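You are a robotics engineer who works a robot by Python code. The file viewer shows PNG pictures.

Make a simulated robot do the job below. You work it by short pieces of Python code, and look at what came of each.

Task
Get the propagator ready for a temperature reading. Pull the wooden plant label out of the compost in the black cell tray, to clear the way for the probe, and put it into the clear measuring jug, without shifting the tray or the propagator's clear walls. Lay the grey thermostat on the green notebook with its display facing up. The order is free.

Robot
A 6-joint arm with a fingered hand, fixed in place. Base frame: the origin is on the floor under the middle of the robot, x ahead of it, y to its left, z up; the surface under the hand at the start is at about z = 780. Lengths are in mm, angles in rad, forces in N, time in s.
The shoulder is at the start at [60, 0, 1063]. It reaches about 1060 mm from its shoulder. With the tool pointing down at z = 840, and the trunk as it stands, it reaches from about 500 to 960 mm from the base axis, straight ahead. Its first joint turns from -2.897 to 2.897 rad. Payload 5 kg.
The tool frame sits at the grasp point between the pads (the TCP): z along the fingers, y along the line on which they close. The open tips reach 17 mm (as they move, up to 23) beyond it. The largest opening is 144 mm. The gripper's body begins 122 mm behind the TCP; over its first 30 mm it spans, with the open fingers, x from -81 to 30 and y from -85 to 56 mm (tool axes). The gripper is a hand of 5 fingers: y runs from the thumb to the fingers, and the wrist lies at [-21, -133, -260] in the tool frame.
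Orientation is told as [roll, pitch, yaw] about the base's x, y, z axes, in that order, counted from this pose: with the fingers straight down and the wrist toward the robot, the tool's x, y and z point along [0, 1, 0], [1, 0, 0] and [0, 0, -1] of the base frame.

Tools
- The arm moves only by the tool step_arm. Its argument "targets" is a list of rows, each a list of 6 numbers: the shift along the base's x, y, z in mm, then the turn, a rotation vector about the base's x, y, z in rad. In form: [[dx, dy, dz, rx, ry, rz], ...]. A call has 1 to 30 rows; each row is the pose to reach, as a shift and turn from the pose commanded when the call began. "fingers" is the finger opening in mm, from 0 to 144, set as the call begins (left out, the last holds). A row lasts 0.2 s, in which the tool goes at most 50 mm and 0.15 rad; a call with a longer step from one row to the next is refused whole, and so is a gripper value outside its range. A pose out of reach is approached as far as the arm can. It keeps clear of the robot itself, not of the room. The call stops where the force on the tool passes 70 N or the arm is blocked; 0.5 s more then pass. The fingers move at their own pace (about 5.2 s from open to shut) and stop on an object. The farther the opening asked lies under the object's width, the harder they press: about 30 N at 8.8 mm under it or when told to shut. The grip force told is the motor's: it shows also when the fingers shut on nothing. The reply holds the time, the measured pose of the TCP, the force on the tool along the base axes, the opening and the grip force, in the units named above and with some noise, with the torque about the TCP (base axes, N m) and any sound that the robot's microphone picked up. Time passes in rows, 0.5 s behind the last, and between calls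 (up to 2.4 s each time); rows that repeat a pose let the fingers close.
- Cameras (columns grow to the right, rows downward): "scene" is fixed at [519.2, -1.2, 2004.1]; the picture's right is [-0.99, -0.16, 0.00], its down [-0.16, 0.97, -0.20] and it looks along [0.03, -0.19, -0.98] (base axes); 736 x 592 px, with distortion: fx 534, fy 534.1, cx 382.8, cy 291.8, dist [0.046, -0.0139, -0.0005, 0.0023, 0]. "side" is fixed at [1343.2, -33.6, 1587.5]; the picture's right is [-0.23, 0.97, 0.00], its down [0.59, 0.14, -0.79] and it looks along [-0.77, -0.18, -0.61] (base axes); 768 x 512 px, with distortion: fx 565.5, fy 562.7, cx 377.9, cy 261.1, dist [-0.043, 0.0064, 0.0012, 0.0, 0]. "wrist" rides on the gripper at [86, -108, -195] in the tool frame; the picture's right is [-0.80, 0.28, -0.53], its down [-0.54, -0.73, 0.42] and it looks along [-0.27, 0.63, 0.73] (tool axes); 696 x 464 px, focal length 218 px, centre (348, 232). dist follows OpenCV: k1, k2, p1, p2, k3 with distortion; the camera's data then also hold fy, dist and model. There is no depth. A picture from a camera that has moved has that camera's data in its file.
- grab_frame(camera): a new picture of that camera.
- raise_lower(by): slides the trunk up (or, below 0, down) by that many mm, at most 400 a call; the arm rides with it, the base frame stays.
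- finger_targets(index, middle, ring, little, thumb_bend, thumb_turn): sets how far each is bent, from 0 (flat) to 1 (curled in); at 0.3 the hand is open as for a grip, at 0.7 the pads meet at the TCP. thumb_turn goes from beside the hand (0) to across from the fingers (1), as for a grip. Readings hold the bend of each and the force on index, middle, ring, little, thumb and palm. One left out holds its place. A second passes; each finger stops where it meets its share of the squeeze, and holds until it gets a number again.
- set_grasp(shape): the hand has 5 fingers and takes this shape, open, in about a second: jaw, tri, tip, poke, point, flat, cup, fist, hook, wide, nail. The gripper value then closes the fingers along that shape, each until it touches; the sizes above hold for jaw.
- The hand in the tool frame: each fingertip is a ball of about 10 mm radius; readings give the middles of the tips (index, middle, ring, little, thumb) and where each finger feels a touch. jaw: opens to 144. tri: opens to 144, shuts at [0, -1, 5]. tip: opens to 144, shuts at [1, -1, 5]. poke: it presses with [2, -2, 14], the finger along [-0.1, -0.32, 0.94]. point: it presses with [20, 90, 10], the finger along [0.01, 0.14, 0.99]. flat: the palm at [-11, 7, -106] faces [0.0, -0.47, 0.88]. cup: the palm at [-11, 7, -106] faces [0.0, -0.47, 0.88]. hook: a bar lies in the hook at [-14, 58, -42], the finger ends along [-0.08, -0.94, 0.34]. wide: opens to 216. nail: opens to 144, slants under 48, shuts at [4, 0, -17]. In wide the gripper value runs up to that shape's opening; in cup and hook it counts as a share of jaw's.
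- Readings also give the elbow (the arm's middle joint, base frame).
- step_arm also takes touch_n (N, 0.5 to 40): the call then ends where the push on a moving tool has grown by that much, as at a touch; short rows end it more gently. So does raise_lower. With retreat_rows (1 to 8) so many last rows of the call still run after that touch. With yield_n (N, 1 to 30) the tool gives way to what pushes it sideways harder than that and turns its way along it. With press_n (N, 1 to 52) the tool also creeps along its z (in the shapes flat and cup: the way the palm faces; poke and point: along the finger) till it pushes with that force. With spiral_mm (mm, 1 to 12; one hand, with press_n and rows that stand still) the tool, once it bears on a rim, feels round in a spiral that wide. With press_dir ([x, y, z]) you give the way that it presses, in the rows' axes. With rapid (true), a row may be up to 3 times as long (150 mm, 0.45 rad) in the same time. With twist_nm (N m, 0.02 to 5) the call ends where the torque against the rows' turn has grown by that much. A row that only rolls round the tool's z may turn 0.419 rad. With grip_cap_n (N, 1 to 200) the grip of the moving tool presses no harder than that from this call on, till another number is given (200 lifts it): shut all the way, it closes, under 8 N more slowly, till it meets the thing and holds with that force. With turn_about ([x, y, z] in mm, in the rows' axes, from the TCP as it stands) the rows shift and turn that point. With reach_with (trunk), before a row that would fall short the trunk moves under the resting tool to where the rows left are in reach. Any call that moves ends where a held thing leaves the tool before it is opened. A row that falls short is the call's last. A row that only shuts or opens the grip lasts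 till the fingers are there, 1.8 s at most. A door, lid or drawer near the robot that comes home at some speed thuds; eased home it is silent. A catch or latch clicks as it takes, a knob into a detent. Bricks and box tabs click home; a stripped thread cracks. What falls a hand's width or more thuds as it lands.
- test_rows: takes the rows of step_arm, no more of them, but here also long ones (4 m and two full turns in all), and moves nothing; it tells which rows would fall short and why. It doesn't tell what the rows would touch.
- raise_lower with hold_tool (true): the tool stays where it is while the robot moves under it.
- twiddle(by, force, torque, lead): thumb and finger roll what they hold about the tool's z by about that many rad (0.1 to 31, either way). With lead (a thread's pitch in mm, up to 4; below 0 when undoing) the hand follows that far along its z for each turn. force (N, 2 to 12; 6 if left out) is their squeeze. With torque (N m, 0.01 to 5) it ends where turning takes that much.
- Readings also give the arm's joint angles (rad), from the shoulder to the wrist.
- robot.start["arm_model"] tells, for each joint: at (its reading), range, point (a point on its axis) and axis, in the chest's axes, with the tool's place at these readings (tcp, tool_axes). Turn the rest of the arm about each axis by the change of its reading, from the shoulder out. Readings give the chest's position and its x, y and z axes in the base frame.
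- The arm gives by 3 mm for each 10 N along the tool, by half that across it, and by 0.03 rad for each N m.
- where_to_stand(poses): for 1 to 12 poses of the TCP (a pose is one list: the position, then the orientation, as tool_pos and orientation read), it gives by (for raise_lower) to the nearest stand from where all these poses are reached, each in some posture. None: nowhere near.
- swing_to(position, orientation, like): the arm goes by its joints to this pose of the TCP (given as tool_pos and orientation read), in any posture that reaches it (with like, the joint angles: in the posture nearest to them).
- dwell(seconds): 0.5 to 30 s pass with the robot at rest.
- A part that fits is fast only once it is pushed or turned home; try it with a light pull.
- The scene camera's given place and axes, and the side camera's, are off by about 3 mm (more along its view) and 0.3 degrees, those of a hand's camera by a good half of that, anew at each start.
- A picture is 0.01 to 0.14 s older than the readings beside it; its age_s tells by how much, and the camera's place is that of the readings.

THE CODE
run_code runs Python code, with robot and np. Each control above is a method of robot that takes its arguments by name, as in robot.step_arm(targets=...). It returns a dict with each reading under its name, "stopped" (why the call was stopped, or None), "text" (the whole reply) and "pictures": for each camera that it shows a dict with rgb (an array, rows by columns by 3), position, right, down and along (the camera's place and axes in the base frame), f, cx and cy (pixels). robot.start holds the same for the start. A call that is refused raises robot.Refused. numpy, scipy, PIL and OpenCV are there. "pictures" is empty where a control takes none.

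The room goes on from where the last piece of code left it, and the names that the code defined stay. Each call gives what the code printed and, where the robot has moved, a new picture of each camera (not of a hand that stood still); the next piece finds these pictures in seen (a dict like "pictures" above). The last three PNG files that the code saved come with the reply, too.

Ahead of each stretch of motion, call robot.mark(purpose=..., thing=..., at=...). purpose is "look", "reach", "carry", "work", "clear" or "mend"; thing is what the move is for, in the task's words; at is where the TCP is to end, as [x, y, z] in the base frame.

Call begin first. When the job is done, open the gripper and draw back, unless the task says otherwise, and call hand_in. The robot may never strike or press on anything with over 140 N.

Request:
begin()

```text
The code runs in /workdir/runs/start0.
time_s: 0.0
tool_pos: [439.6, -438.1, 1117.6]
orientation: [0.0, 0.001, 0.001]
wrist_force: [0.6, -0.9, -0.7]
wrist_torque: [-0.04, -0.01, 0.0]
width: 143.6
gripper_force: 0.0
shape: jaw
bend: [0.3, 0.3, 0.3, 0.3, 0.3, 0.97]
finger forces: [0.1, 0.0, 0.1, 0.0, 0.0, 0.0]
fingertips: [[9.3, 80.8, 5.2], [-15.2, 82.0, 5.7], [-39.2, 82.9, 0.5], [-60.7, 79.2, -25.8], [0.0, -82.5, 3.4]]
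joint angles: [1.077, 0.204, 0.0, 1.517, 0.23, 1.368, -1.642]
elbow: [109.8, -97.9, 1401.3]
trunk travel left (down, up): [-472.0, 118.0]
chest position: [0.7, -0.2, 1062.5]
chest axes: [[1.0, -0.0002, -0.0004], [0.0002, 1.0, 0.0008], [0.0004, -0.0008, 1.0]]
at 0 s; pictures: scene, wrist, side
```

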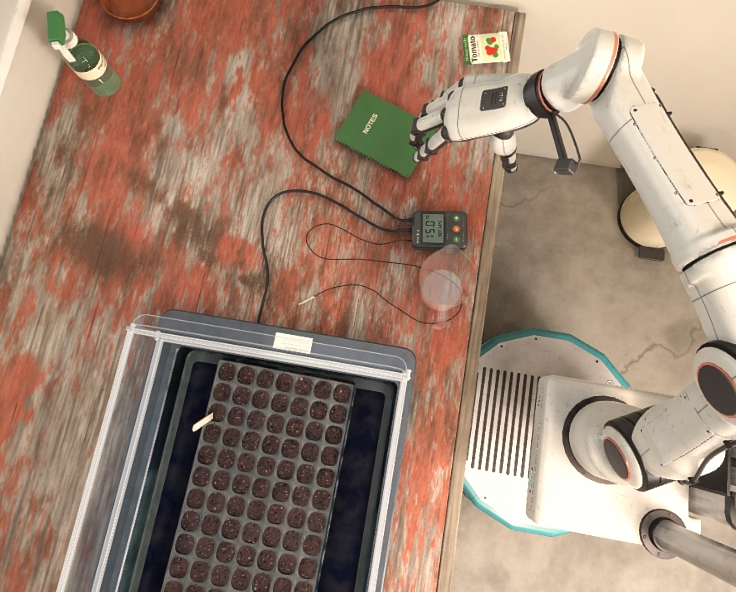

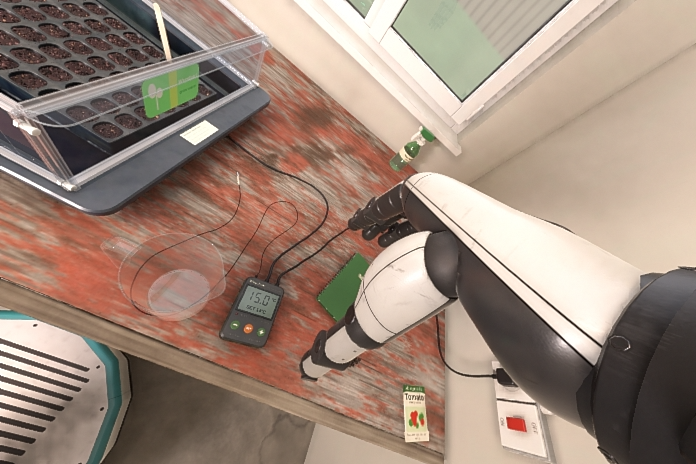

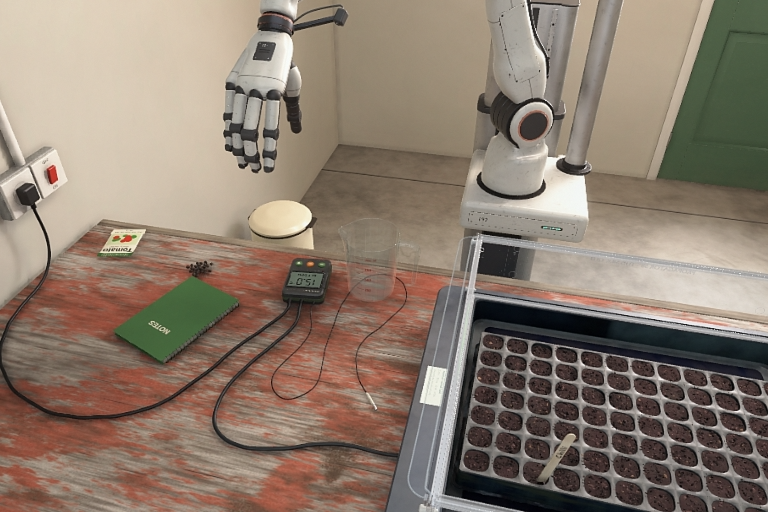

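```python
import cv2, os
from PIL import Image
print(robot.start.keys())
P=robot.start['pictures']
for k,v in P.items():
    print(k,{a:(b if a!='rgb' else b.shape) for a,b in v.items()})
print(robot.start['arm_model'])
def crop(p,box,s,name):
    im=Image.fromarray(p['rgb']).crop(box)
    im=im.resize((im.width*s,im.height*s),Image.BICUBIC); im.save(name)
crop(P['scene'],(290,70,510,340),4,'a.png')
crop(P['side'],(100,200,440,430),3,'b.png')
crop(P['wrist'],(90,160,390,370),4,'c.png')
```

```text
dict_keys(['stopped', 'text', 'time_s', 'tool_pos', 'orientation', 'wrist_force', 'wrist_torque', 'width', 'gripper_force', 'shape', 'bend', 'finger forces', 'fingertips', 'joint angles', 'elbow', 'trunk travel left (down, up)', 'chest position', 'chest axes', 'pictures', 'arm_model'])
scene {'position': array([ 5.1920e+02, -1.2000e+00,  2.0041e+03]), 'right': array([-0.9867, -0.1627,  0.    ]), 'down': array([-0.1596,  0.9676, -0.1956]), 'along': array([ 0.0318, -0.193 , -0.9807]), 'f': 534.0, 'cx': 382.8, 'cy': 291.8, 'fy': 534.1, 'dist': array([ 0.046 , -0.0139, -0.0005,  0.0023,  0.    ]), 'model': 'radial', 'age_s': 0.117, 'rgb': (592, 736, 3)}
wrist {'position': array([ 333.9, -353.1, 1312.5]), 'right': array([ 0.2834, -0.7968,  0.5336]), 'down': array([-0.727 , -0.5414, -0.4222]), 'along': array([ 0.6254, -0.2683, -0.7328]), 'f': 218.4, 'cx': 348.0, 'cy': 232.0, 'age_s': 0.034, 'rgb': (464, 696, 3)}
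side {'position': array([1343.2,  -33.6, 1587.5]), 'right': array([-0.2297,  0.9733,  0.    ]), 'down': array([ 0.5937,  0.1401, -0.7924]), 'along': array([-0.7712, -0.182 , -0.61  ]), 'f': 565.5, 'cx': 377.9, 'cy': 261.1, 'fy': 562.7, 'dist': array([-0.043 ,  0.0064,  0.0012,  0.    ,  0.    ]), 'model': 'radial', 'age_s': 0.101, 'rgb': (512, 768, 3)}
{'at': [1.07757, 0.20351, 0.0, 1.51721, 0.22986, 1.36781, -1.64253], 'range': [[-2.86234, 2.86234], [-1.46608, 2.05949], [0.0, 0.0], [0.03491, 2.56563], [-2.86234, 2.86234], [-2.86234, 2.86234], [-3.00197, 3.00197]], 'point': [[59.6, 0.7, -171.4], [59.6, 0.9, 0.3], [69.7, -17.9, 104.2], [111.4, -95.6, 338.9], [175.6, -215.0, 358.1], [306.3, -458.0, 316.7], [348.4, -458.1, 260.8]], 'axis': [[0.0004, -0.0008, -1.0], [0.8808, 0.4735, 0.0], [0.0, 0.0, 0.0], [0.8808, 0.4735, 0.0], [0.4682, -0.871, -0.1485], [0.9907, -0.0622, 0.1208], [0.6021, -0.0009, -0.7984]], 'slides': [False, False, False, False, False, False, False], 'tcp': [439.7, -437.0, 56.5], 'tool_axes': [[0.0003, 1.0, -0.0009], [1.0, -0.0003, 0.0004], [0.0004, -0.0009, -1.0]]}
at 0 s; pictures: a.png, b.png, c.png
```

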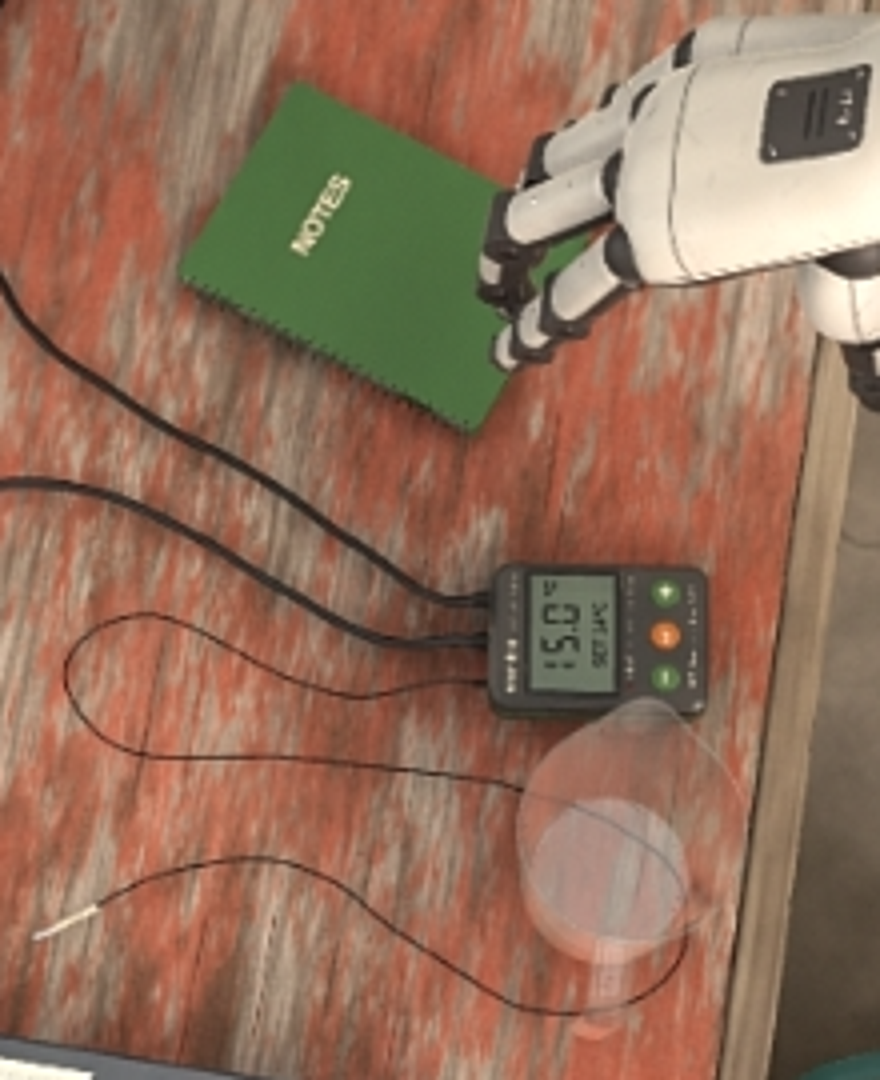

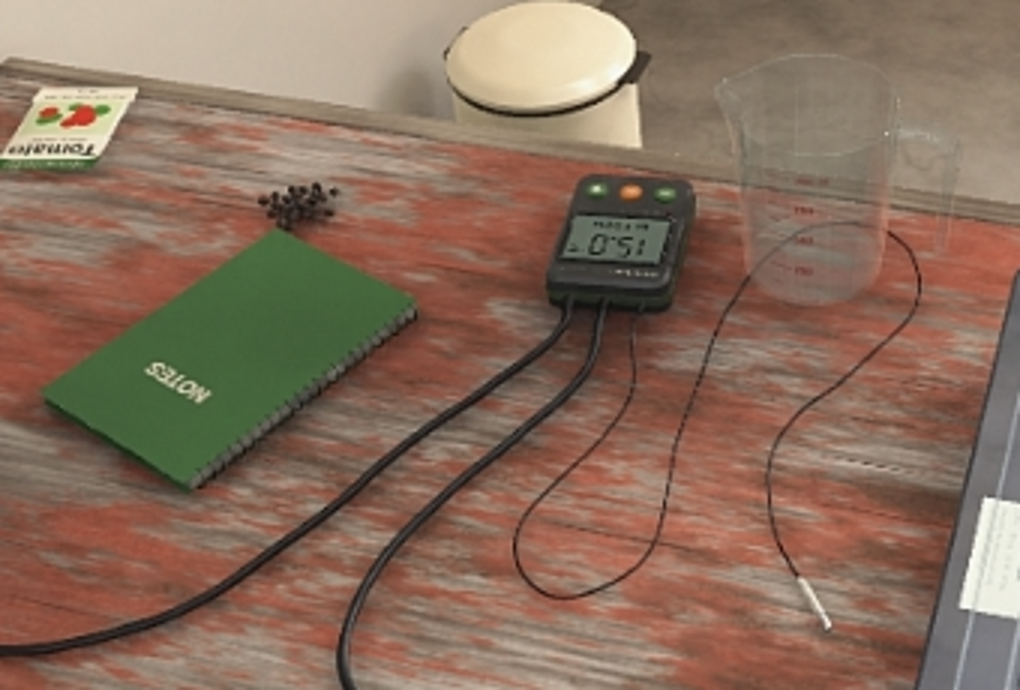

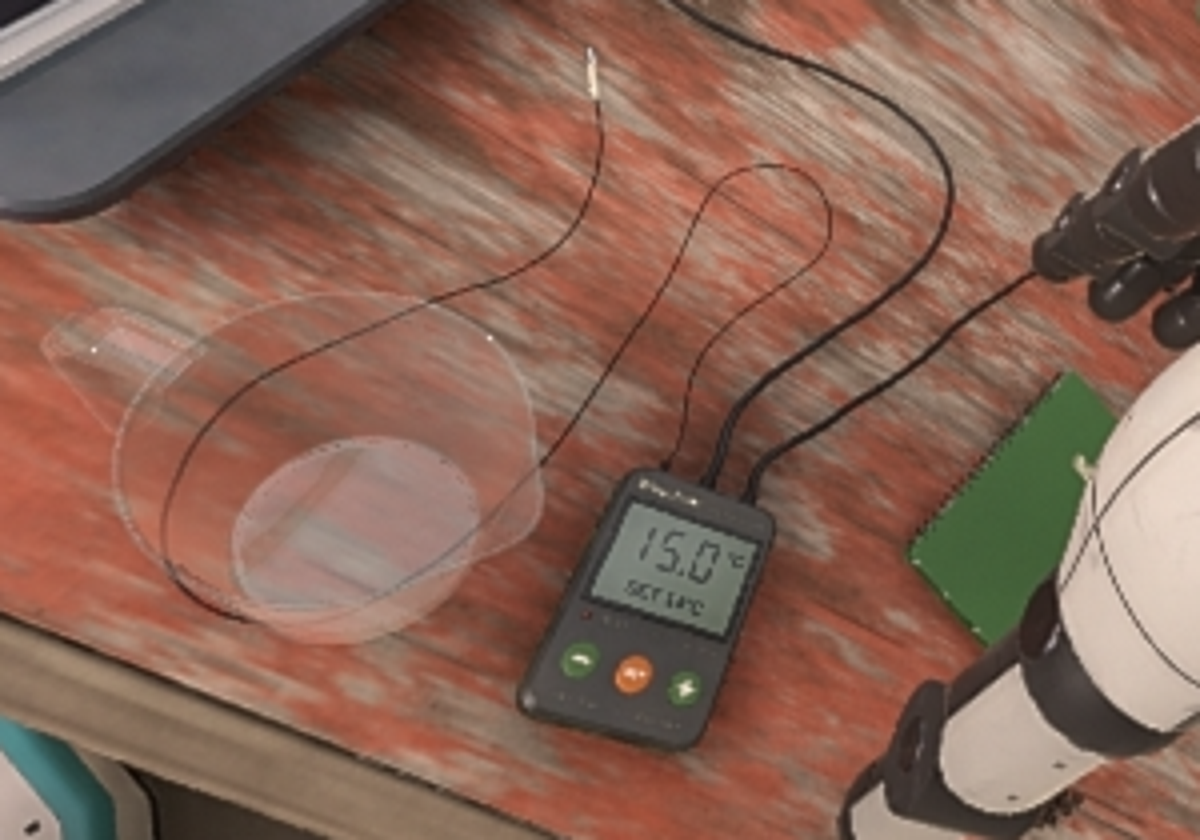

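```python
crop(P['scene'],(160,380,260,460),10,'a.png')
crop(P['side'],(510,415,610,505),10,'b.png')
crop(P['wrist'],(110,0,230,130),8,'c.png')
```

```text
at 0 s; pictures: a.png, b.png, c.png
```

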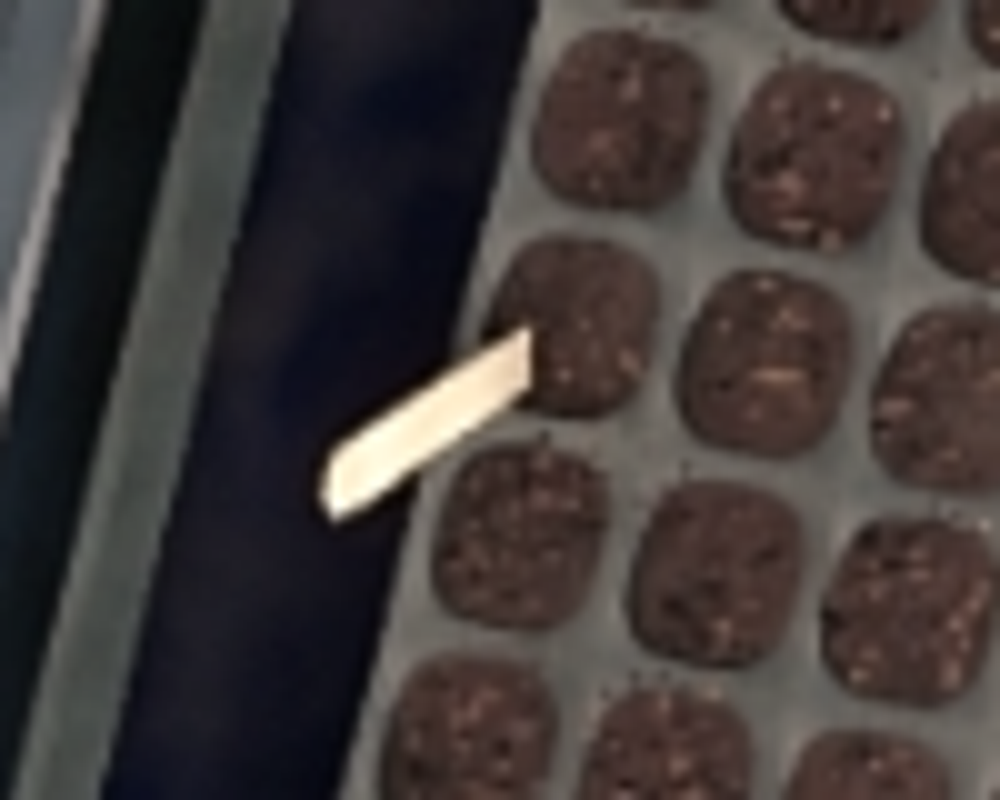

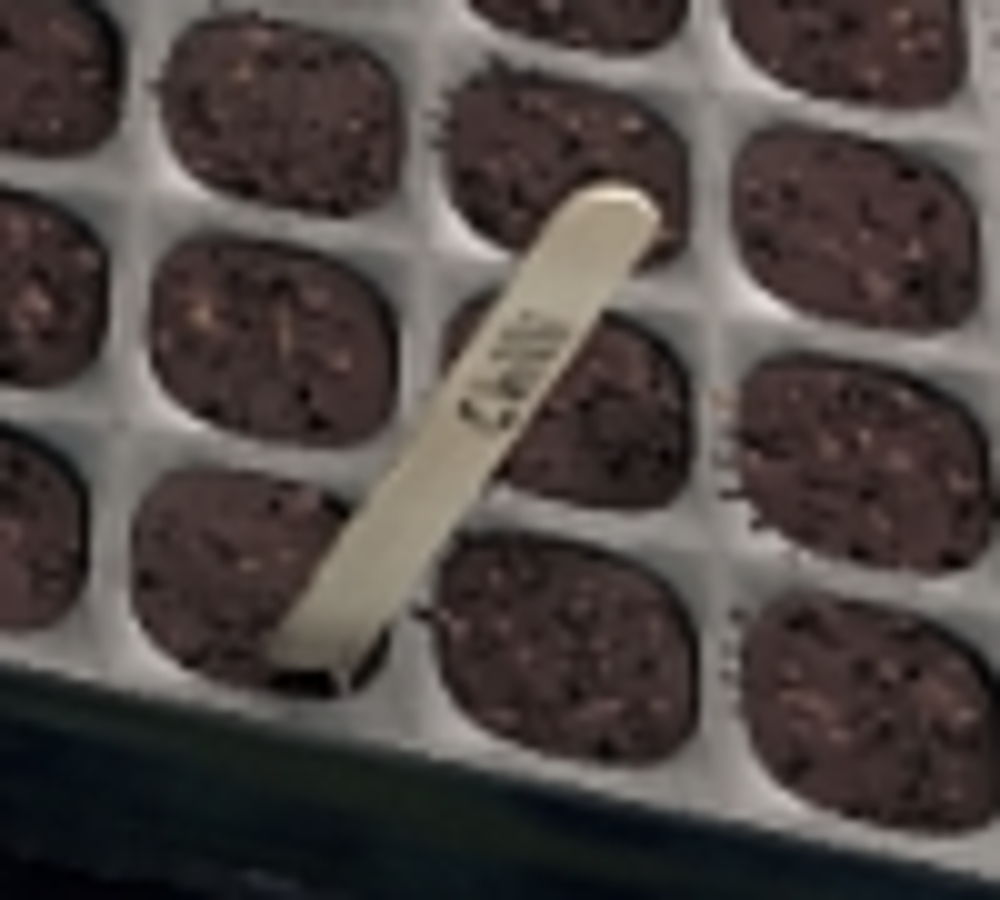

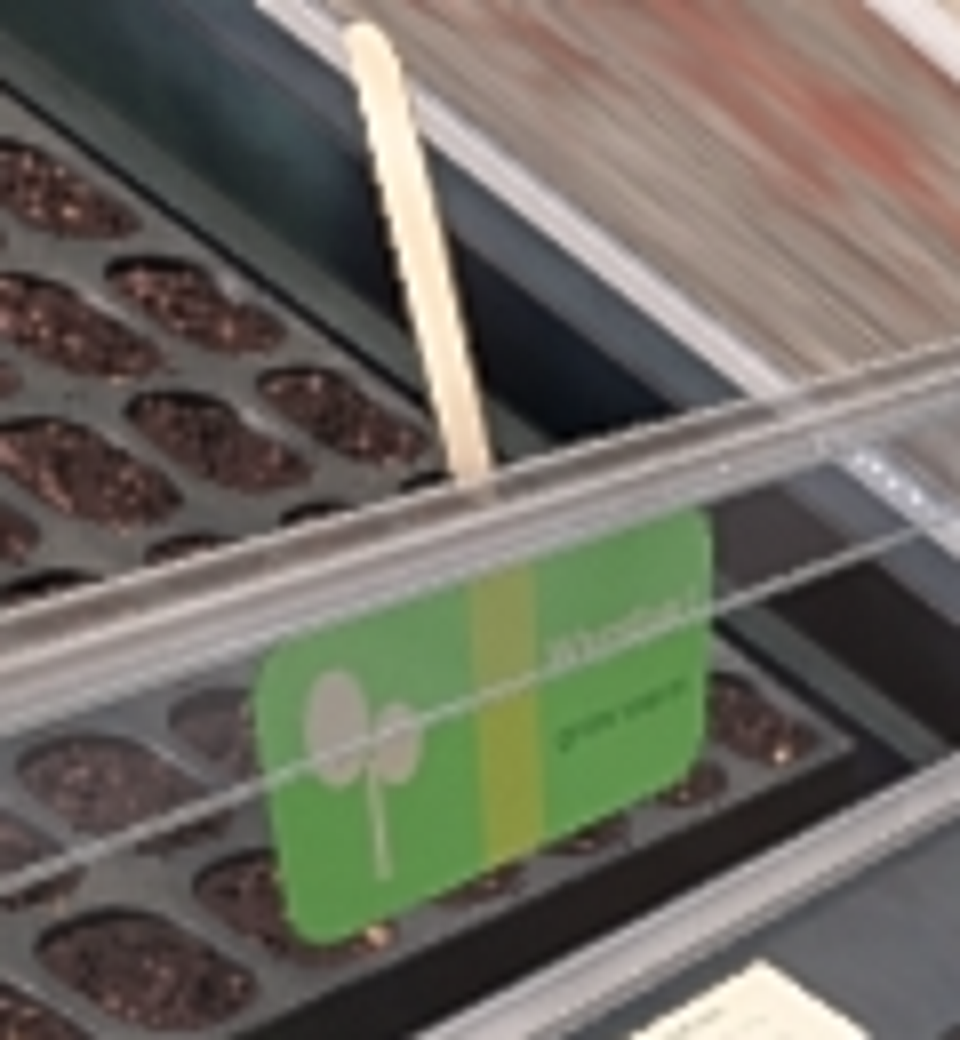

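```python
np.set_printoptions(precision=1,suppress=True)
from scipy.spatial.transform import Rotation as Rot
def KD(p):
    K=np.array([[p['f'],0,p['cx']],[0,p.get('fy',p['f']),p['cy']],[0,0,1.]])
    return K,np.array(p.get('dist',np.zeros(5)),float)
def RC(p):
    R=np.array([p['right'],p['down'],p['along']],float)
    u,s,vt=np.linalg.svd(R); return u@vt
def ray(p,uv):
    K,D=KD(p)
    n=cv2.undistortPoints(np.array([[uv]],float),K,D)[0,0]
    d=RC(p).T@np.array([n[0],n[1],1]); return np.array(p['position'],float),d/np.linalg.norm(d)
def onz(p,uv,z):
    o,d=ray(p,uv); return o+d*(z-o[2])/d[2]
def proj(p,X):
    K,D=KD(p); X=np.atleast_2d(np.array(X,float))
    Xc=(X-p['position'])@RC(p).T
    return cv2.projectPoints(Xc,np.zeros(3),np.zeros(3),K,D)[0][:,0]
def tri(*obs):
    A=np.zeros((3,3));b=np.zeros(3);rs=[]
    for p,uv in obs:
        o,d=ray(p,uv);M=np.eye(3)-np.outer(d,d);A+=M;b+=M@o;rs.append((o,M))
    X=np.linalg.solve(A,b)
    return X,np.array([np.linalg.norm(M@(X-o)) for o,M in rs])
def C(x0,y0,s): return lambda u,v:(x0+u/s-0.5,y0+v/s-0.5)
S,D_,W=P['scene'],P['side'],P['wrist']
a=C(160,380,10);b=C(510,415,10);c=C(110,0,8)
print('label top',tri((S,a(326,494)),(D_,b(622,188)),(W,c(364,24))), tri((S,a(326,494)),(D_,b(622,188))))
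print('label base -y',tri((S,a(530,325)),(D_,b(265,665))))
print('label base +y',tri((S,a(530,393)),(D_,b(345,675))))
a=C(290,70,4);b=C(100,200,3);c=C(90,160,4)
print('orange',tri((S,a(665,636)),(D_,b(631,191)),(W,c(632,675))),tri((S,a(665,636)),(D_,b(631,191))))
print('plus',tri((S,a(665,593)),(D_,b(597,189)),(W,c(685,689))))
print('minus',tri((S,a(665,679)),(D_,b(666,194)),(W,c(579,660))))
print('disp',tri((S,a(530,576)),(D_,b(562,257)),(W,c(760,541))))
print('disp',tri((S,a(530,690)),(D_,b(659,264)),(W,c(632,503))))
print('disp',tri((S,a(617,692)),(D_,b(670,221)),(W,c(591,597))))
print('disp',tri((S,a(617,576)),(D_,b(576,214)),(W,c(723,635))))
print('probe tip',tri((S,a(36,938)),(D_,b(828,628)),(W,c(590,48))))
print('probe base',tri((S,a(97,908)),(D_,b(802,580)),(W,c(595,98))))
print('nb',tri((S,a(474,433)),(D_,b(414,298)),(W,c(908,555))))
print('nb',tri((S,a(181,273)),(D_,b(188,487)),(W,c(1068,371))))
print('nb',tri((S,a(298,80)),(D_,b(43,397))))
print('nb',onz(D_,b(279,228),790))
print('spout',tri((S,a(648,698)),(D_,b(716,90)),(W,c(540,525))))
```

```text
label top (array([859.9, 110.4, 964.8]), array([3.7, 2.6, 3.1])) (array([861.5, 109.8, 971.1]), array([0.9, 0.9]))
label base -y (array([865.9,  83.4, 856.5]), array([0.1, 0.1]))
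label base +y (array([863.4,  96. , 854. ]), array([1., 1.]))
orange (array([ 411.2, -411. ,  815.4]), array([4. , 2. , 3.4])) (array([ 415.7, -407.9,  820.8]), array([0.6, 0.6]))
plus (array([ 415. , -436.8,  815.8]), array([3.9, 2.3, 3.5]))
minus (array([ 407.7, -385.5,  814.4]), array([3.9, 2.4, 3.4]))
disp (array([ 494.9, -434.8,  815.3]), array([3.1, 2.6, 3.4]))
disp (array([ 483.5, -366.6,  812.1]), array([3.9, 2.6, 3.2]))
disp (array([ 434.3, -374.3,  811.6]), array([3.3, 2.6, 3.2]))
disp (array([ 444.6, -442.4,  814.1]), array([3.2, 2. , 2.6]))
probe tip (array([ 743.3, -180.9,  784.6]), array([3.5, 2.2, 2.7]))
probe base (array([ 711.7, -204.6,  783.1]), array([3.8, 2.6, 3. ]))
nb (array([ 539.4, -528. ,  793.6]), array([5.5, 2.5, 4. ]))
nb (array([ 733.8, -598. ,  789.1]), array([4.5, 2.2, 2.8]))
nb (array([ 687.1, -732.4,  795.3]), array([3., 3.]))
nb [ 482.3 -665.   790. ]
spout (array([ 425.9, -337.5,  927.6]), array([3.2, 3.4, 3.7]))
at 0 s; pictures: none, as the robot has not moved
```

```python
def rect(p,z,x0,x1,y0,y1,res=1.0):
    xs=np.arange(x1,x0,-res); ys=np.arange(y1,y0,-res)
    Y,X=np.meshgrid(ys,xs)
    pts=np.stack([X.ravel(),Y.ravel(),np.full(X.size,z)],1)
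    Xc=(pts-p['position'])@RC(p).T
    K,D=KD(p)
    x=Xc[:,0]/Xc[:,2];y=Xc[:,1]/Xc[:,2];r2=x*x+y*y
    k=1+D[0]*r2+D[1]*r2*r2
    xd=x*k+2*D[2]*x*y+D[3]*(r2+2*x*x); yd=y*k+D[2]*(r2+2*y*y)+2*D[3]*x*y
    u=(K[0,0]*xd+K[0,2]);v=(K[1,1]*yd+K[1,2])
    u[Xc[:,2]<=0]=-1
    return cv2.remap(p['rgb'],u.reshape(X.shape).astype('f4'),v.reshape(X.shape).astype('f4'),cv2.INTER_CUBIC)
def avg(cam,n=6):
    fs=[robot.grab_frame(camera=cam)['pictures'][cam] for i in range(n)]
    p=dict(fs[0]); p['rgb']=np.mean([f['rgb'] for f in fs],0).round().astype('u1')
    for k in ['position','right','down','along']: p[k]=np.mean([f[k] for f in fs],0)
    return p
for n,p in zip('abc',(S,D_,W)):
    Image.fromarray(rect(p,780,280,1100,-950,150)).save(n+'.png')
```

```text
at 0 s; pictures: a.png, b.png, c.png
```

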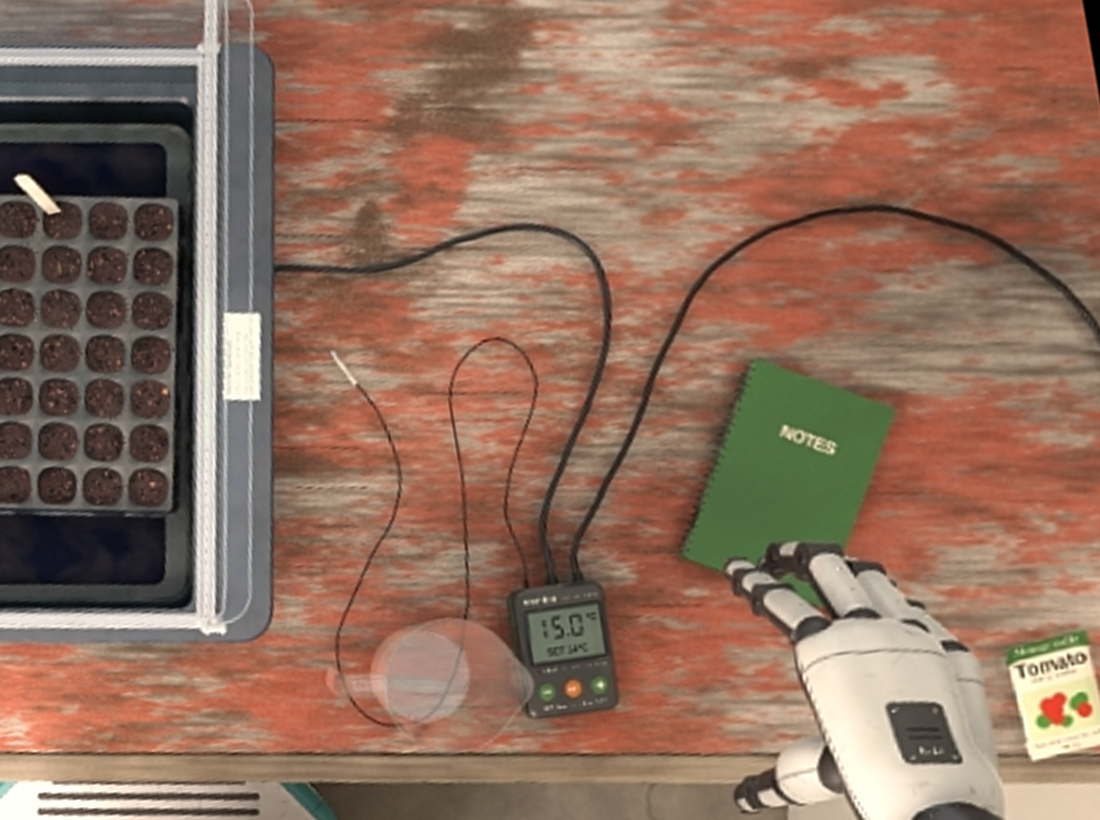

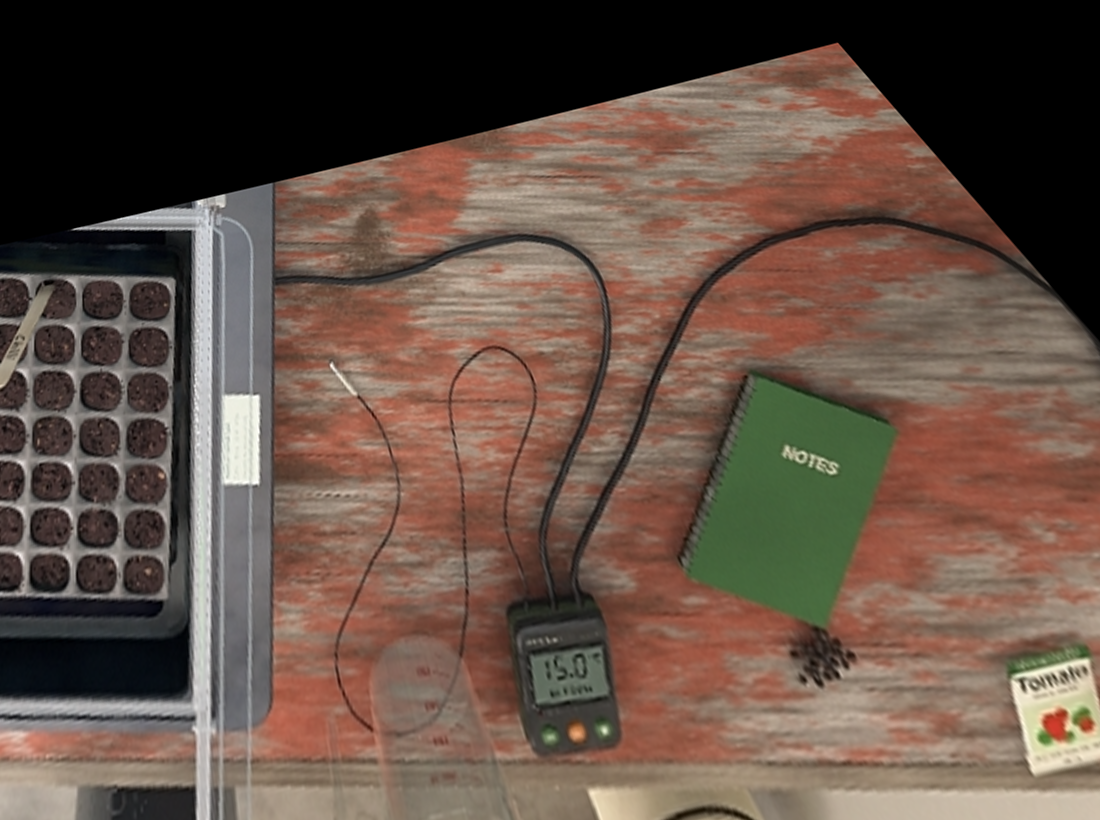

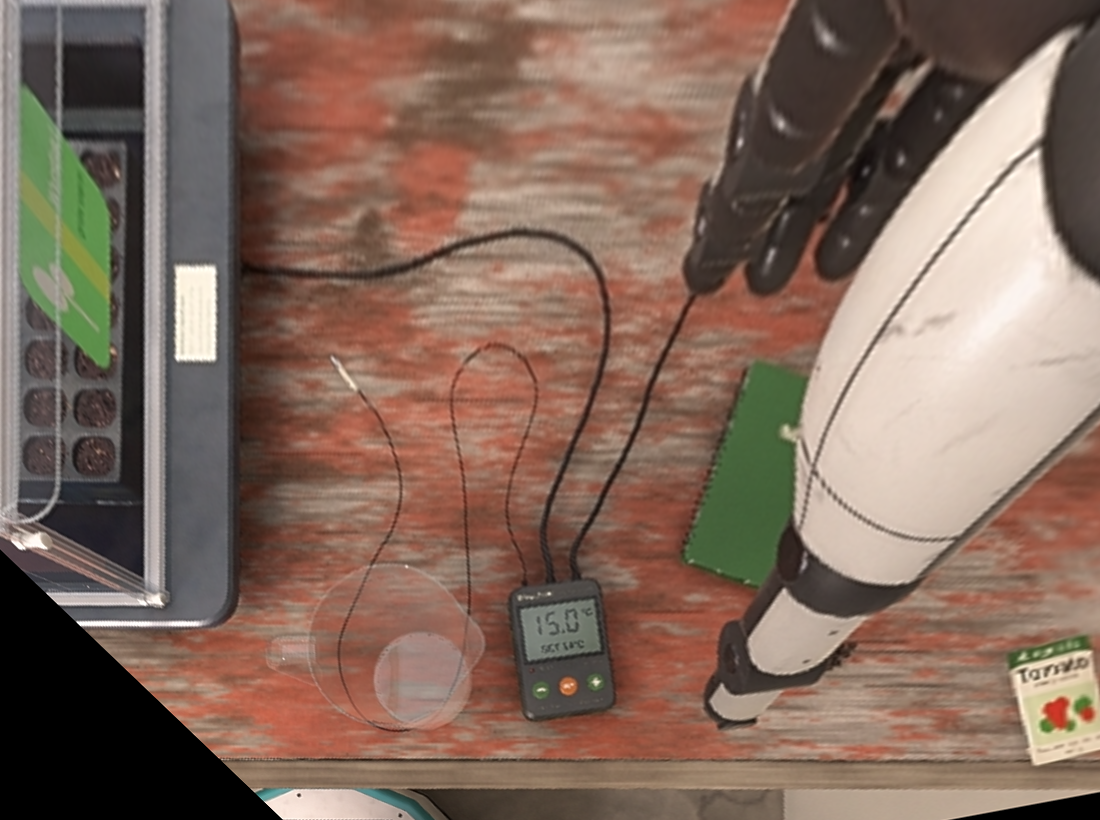

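```python
from scipy.optimize import least_squares
S0,D0,W0=avg('scene',4),avg('side',4),avg('wrist',4)
print(W0['position'],W['position'])
x0,x1,y0,y1=280,1100,-950,150
RS,RD,RW=[cv2.GaussianBlur(rect(p,780,x0,x1,y0,y1),(0,0),1.2).astype('f4') for p in (S0,D0,W0)]
def match(A,B,r,c,h=22,m=14):
    T=A[r-h:r+h+1,c-h:c+h+1]; I=B[r-h-m:r+h+m+1,c-h-m:c+h+m+1]
    res=cv2.matchTemplate(I,T,cv2.TM_CCOEFF_NORMED)
    _,mx,_,(cc,rr)=cv2.minMaxLoc(res)
    if not(0<cc<2*m and 0<rr<2*m): return None
    sp=lambda a,b,c:0.5*(a-c)/(a-2*b+c)
    return mx,rr-m+sp(*res[rr-1:rr+2,cc]),cc-m+sp(*res[rr,cc-1:cc+2])
obs=[]
for r in range(60,730,35):
  for c in range(310,1060,35):
    if 480<c<650 and r>550: continue
    if 340<c<500 and r>590: continue
    if 650<c<930 and r>330: continue
    o={'S':proj(S0,[x1-r,y1-c,780])[0]}
    for k,B,p in (('D',RD,D0),('W',RW,W0)):
        m=match(RS,B,r,c)
        if m and m[0]>0.88: o[k]=proj(p,[x1-r-m[1],y1-c-m[2],780])[0]
    if len(o)>1: obs.append(((x1-r,y1-c),o))
print(len(obs),sum('W' in o for _,o in obs),sum('D' in o for _,o in obs))
crop(S0,(400,110,530,190),8,'a.png')
crop(D0,(210,90,320,180),10,'b.png')
r=robot.start
R0=np.array([[0,1,0],[1,0,0],[0,0,-1.]]).T
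def toolR(r): return Rot.from_euler('xyz',r['orientation']).as_matrix()@R0
def tips(r): return np.array(r['tool_pos'])+np.array(r['fingertips'])@toolR(r).T
T=tips(r);print(T)
print((proj(S0,T)+0.5-[400,110])*8);print((proj(D0,T)+0.5-[210,90])*10);print(proj(W0,T))
```

```text
[ 333.9 -353.1 1312.5] [ 333.9 -353.1 1312.5]
259 176 220
[[ 520.4 -428.7 1112.3]
 [ 521.6 -453.2 1111.8]
 [ 522.5 -477.2 1117. ]
 [ 518.9 -498.7 1143.3]
 [ 357.1 -438.2 1114.3]]
[[173.4 385.5]
 [184.4 284.6]
 [198.3 174.3]
 [239.   27.2]
 [911.1 451.1]]
[[577.6 774.5]
 [446.4 765.6]
 [315.1 727.9]
 [189.6 572.8]
 [844.8 382.9]]
[[352.8 224.2]
 [367.4 233.9]
 [383.6 241.3]
 [409.3 244.4]
 [310.4 367. ]]
at 0 s; pictures: a.png, b.png
```

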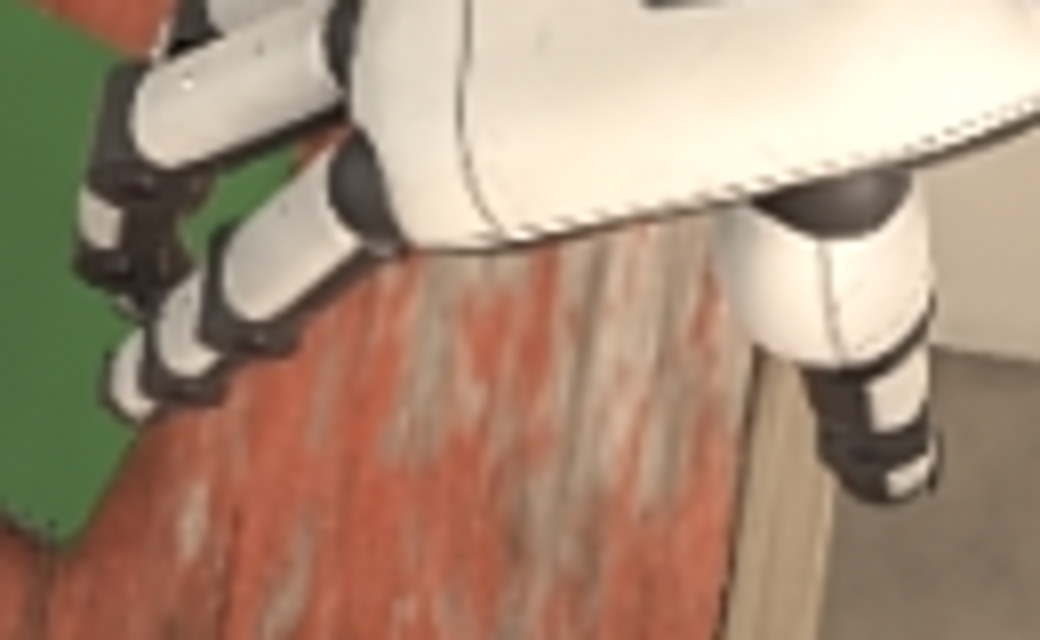

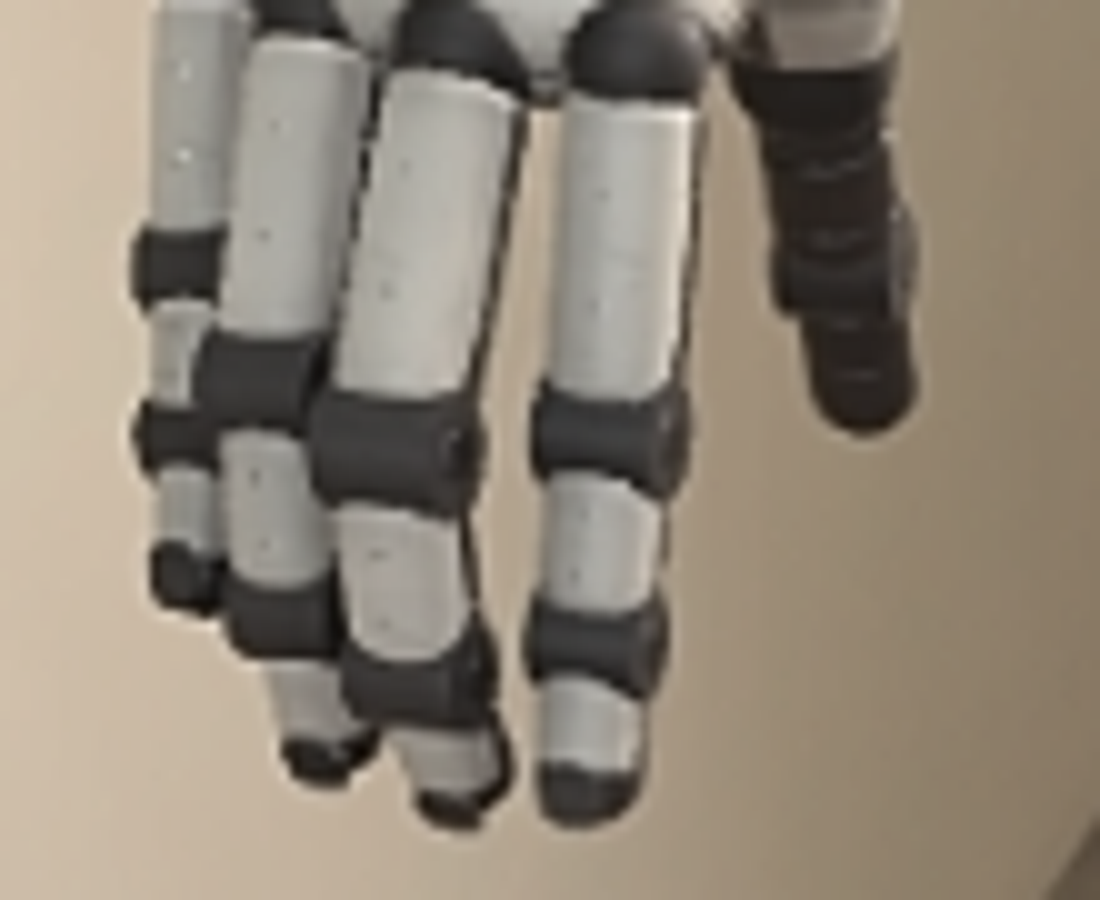

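```python
def corr(p,d):
    q=dict(p); R=RC(p); R2=Rot.from_rotvec(d[3:6]).as_matrix()@R
    q['position']=np.array(p['position'])+R.T@d[:3]; q['right'],q['down'],q['along']=R2
    return q
a=C(400,110,8);b=C(210,90,10)
known=[('S',T[0],a(150,377)),('S',T[4],a(884,450)),('D',T[0],b(588,773)),('D',T[1],b(457,768)),('D',T[2],b(326,730)),('D',T[4],b(861,383))]
a=C(290,70,4);b=C(100,200,3);c=C(90,160,4)
free=[dict(S=a(665,636),D=b(631,191),W=c(632,675)),dict(S=a(665,593),D=b(597,189),W=c(685,689)),dict(S=a(665,679),D=b(666,194),W=c(579,660))]
a=C(160,380,10);b=C(510,415,10);c=C(110,0,8)
free.append(dict(S=a(326,494),D=b(622,188),W=c(364,24)))
def rays(p,uv):
    K,D=KD(p); n=cv2.undistortPoints(np.array(uv,float).reshape(-1,1,2),K,D)[:,0]
    d=np.c_[n,np.ones(len(n))]@RC(p); return np.array(p['position']),d
def onzs(p,uv,z):
    o,d=rays(p,uv); return o+d*((z-o[2])/d[:,2])[:,None]
pairs={k:(np.array([o['S'] for _,o in obs if k in o]),np.array([o[k] for _,o in obs if k in o])) for k in 'DW'}
def res(v):
    cs=dict(S=corr(S0,v[:6]),D=corr(D0,v[6:12]),W=corr(W0,v[12:18]));z=v[18]
    out=[v[:6]/[3,3,6,.005,.005,.005],v[6:12]/[3,3,6,.005,.005,.005],v[12:18]/[1.8,1.8,3,.003,.003,.003],[(z-780)/3]]
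    for k,(us,uo) in pairs.items():
        e=(onzs(cs['S'],us,z)-onzs(cs[k],uo,z))[:,:2].ravel()/1.5
        out.append(e/np.sqrt(np.sqrt(1+e*e)))
    for k,X,uv in known: out.append((proj(cs[k],X)[0]-uv)/0.7)
    for f in free:
        X,_=tri(*[(cs[k],uv) for k,uv in f.items()])
        for k,uv in f.items(): out.append((proj(cs[k],X)[0]-uv)/0.5)
    return np.concatenate(out)
v0=np.zeros(19);v0[18]=780
sol=least_squares(res,v0,x_scale=[1,1,1,.001,.001,.001]*3+[1]);V=sol.x
with np.printoptions(precision=4): print(V[:18].reshape(3,6),V[18],np.std(sol.fun), sol.fun[-36:])
Sc,Dc,Wc=corr(S0,V[:6]),corr(D0,V[6:12]),corr(W0,V[12:18])
S,D_,W=Sc,Dc,Wc
a=C(160,380,10);b=C(510,415,10);c=C(110,0,8)
print('label top',tri((S,a(326,494)),(D_,b(622,188)),(W,c(364,24))), tri((S,a(326,494)),(D_,b(622,188))))
print('label base -y',tri((S,a(530,325)),(D_,b(265,665))))
print('label base +y',tri((S,a(530,393)),(D_,b(345,675))))
a=C(290,70,4);b=C(100,200,3);c=C(90,160,4)
print('orange',tri((S,a(665,636)),(D_,b(631,191)),(W,c(632,675))))
print('plus',tri((S,a(665,593)),(D_,b(597,189)),(W,c(685,689))))
print('minus',tri((S,a(665,679)),(D_,b(666,194)),(W,c(579,660))))
print('disp',tri((S,a(530,576)),(D_,b(562,257)),(W,c(760,541))))
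print('disp',tri((S,a(530,690)),(D_,b(659,264)),(W,c(632,503))))
print('disp',tri((S,a(617,692)),(D_,b(670,221)),(W,c(591,597))))
print('disp',tri((S,a(617,576)),(D_,b(576,214)),(W,c(723,635))))
print('probe tip',tri((S,a(36,938)),(D_,b(828,628)),(W,c(590,48))))
print('probe base',tri((S,a(97,908)),(D_,b(802,580)),(W,c(595,98))))
print('nb',tri((S,a(474,433)),(D_,b(414,298)),(W,c(908,555))))
print('nb',tri((S,a(181,273)),(D_,b(188,487)),(W,c(1068,371))))
print('nb',tri((S,a(298,80)),(D_,b(43,397))))
print('nb',onz(D_,b(279,228),790))
print('spout',tri((S,a(648,698)),(D_,b(716,90)),(W,c(540,525))))
crop(S,(100,290,430,430),4,'a.png')
crop(D_,(380,220,620,512),4,'b.png')
crop(W,(0,0,300,230),4,'c.png')
```

```text
[[-0.6652  0.1545  0.9861  0.0001 -0.0065  0.0014]
 [ 0.518  -0.3634  1.8533 -0.0002  0.0022  0.0017]
 [-1.1477  1.0136 -2.8775 -0.001  -0.0021 -0.001 ]] 780.9729218988881 0.35054820302449097 [ 0.0616  1.316   0.5464  0.4008 -0.1316  0.2155 -0.1728 -0.3629 -0.2284
 -0.3544 -0.7474 -0.037   0.5049 -0.2599  0.2427  0.2374  0.2177 -0.4854
  0.3807 -0.3184 -0.169   0.148  -0.3957 -0.4272  0.4055 -0.0917 -0.1262
  0.1428 -0.0654 -0.4286  0.7444 -0.7816  0.8199  0.7942 -0.2155 -0.6317]
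label top (array([855.8, 109.3, 965.3]), array([0.9, 0.7, 0.5])) (array([855.9, 109.3, 966.1]), array([0.7, 0.7]))
label base -y (array([860. ,  82.8, 850.1]), array([0.3, 0.3]))
label base +y (array([857.4,  95.5, 847.6]), array([0.7, 0.7]))
orange (array([ 407.5, -412.5,  813.7]), array([0.6, 0.4, 0.5]))
plus (array([ 411.3, -438.4,  814. ]), array([0.6, 0.3, 0.6]))
minus (array([ 403.9, -386.8,  813. ]), array([0.5, 0.2, 0.4]))
disp (array([ 491.5, -436.2,  814. ]), array([1. , 0.6, 1.6]))
disp (array([ 480. , -367.8,  811.1]), array([0.3, 0.4, 0.3]))
disp (array([ 430.6, -375.5,  810.3]), array([0.4, 0.4, 0.7]))
disp (array([ 441. , -443.9,  812.5]), array([0.5, 0.2, 0.3]))
probe tip (array([ 739.6, -181.6,  784.7]), array([0.5, 0.3, 0.4]))
probe base (array([ 708.1, -205.4,  783.1]), array([0.3, 0.2, 0.5]))
nb (array([ 536. , -529.7,  791.9]), array([2.6, 2.8, 1.3]))
nb (array([ 730.8, -599.4,  787.9]), array([2.2, 0.7, 1.5]))
nb (array([ 681.2, -739.1,  787.2]), array([1.8, 1.8]))
nb [ 482.8 -666.8  790. ]
spout (array([ 422.5, -338.5,  926.8]), array([0.5, 1.1, 1.4]))
at 0 s; pictures: a.png, b.png, c.png
```

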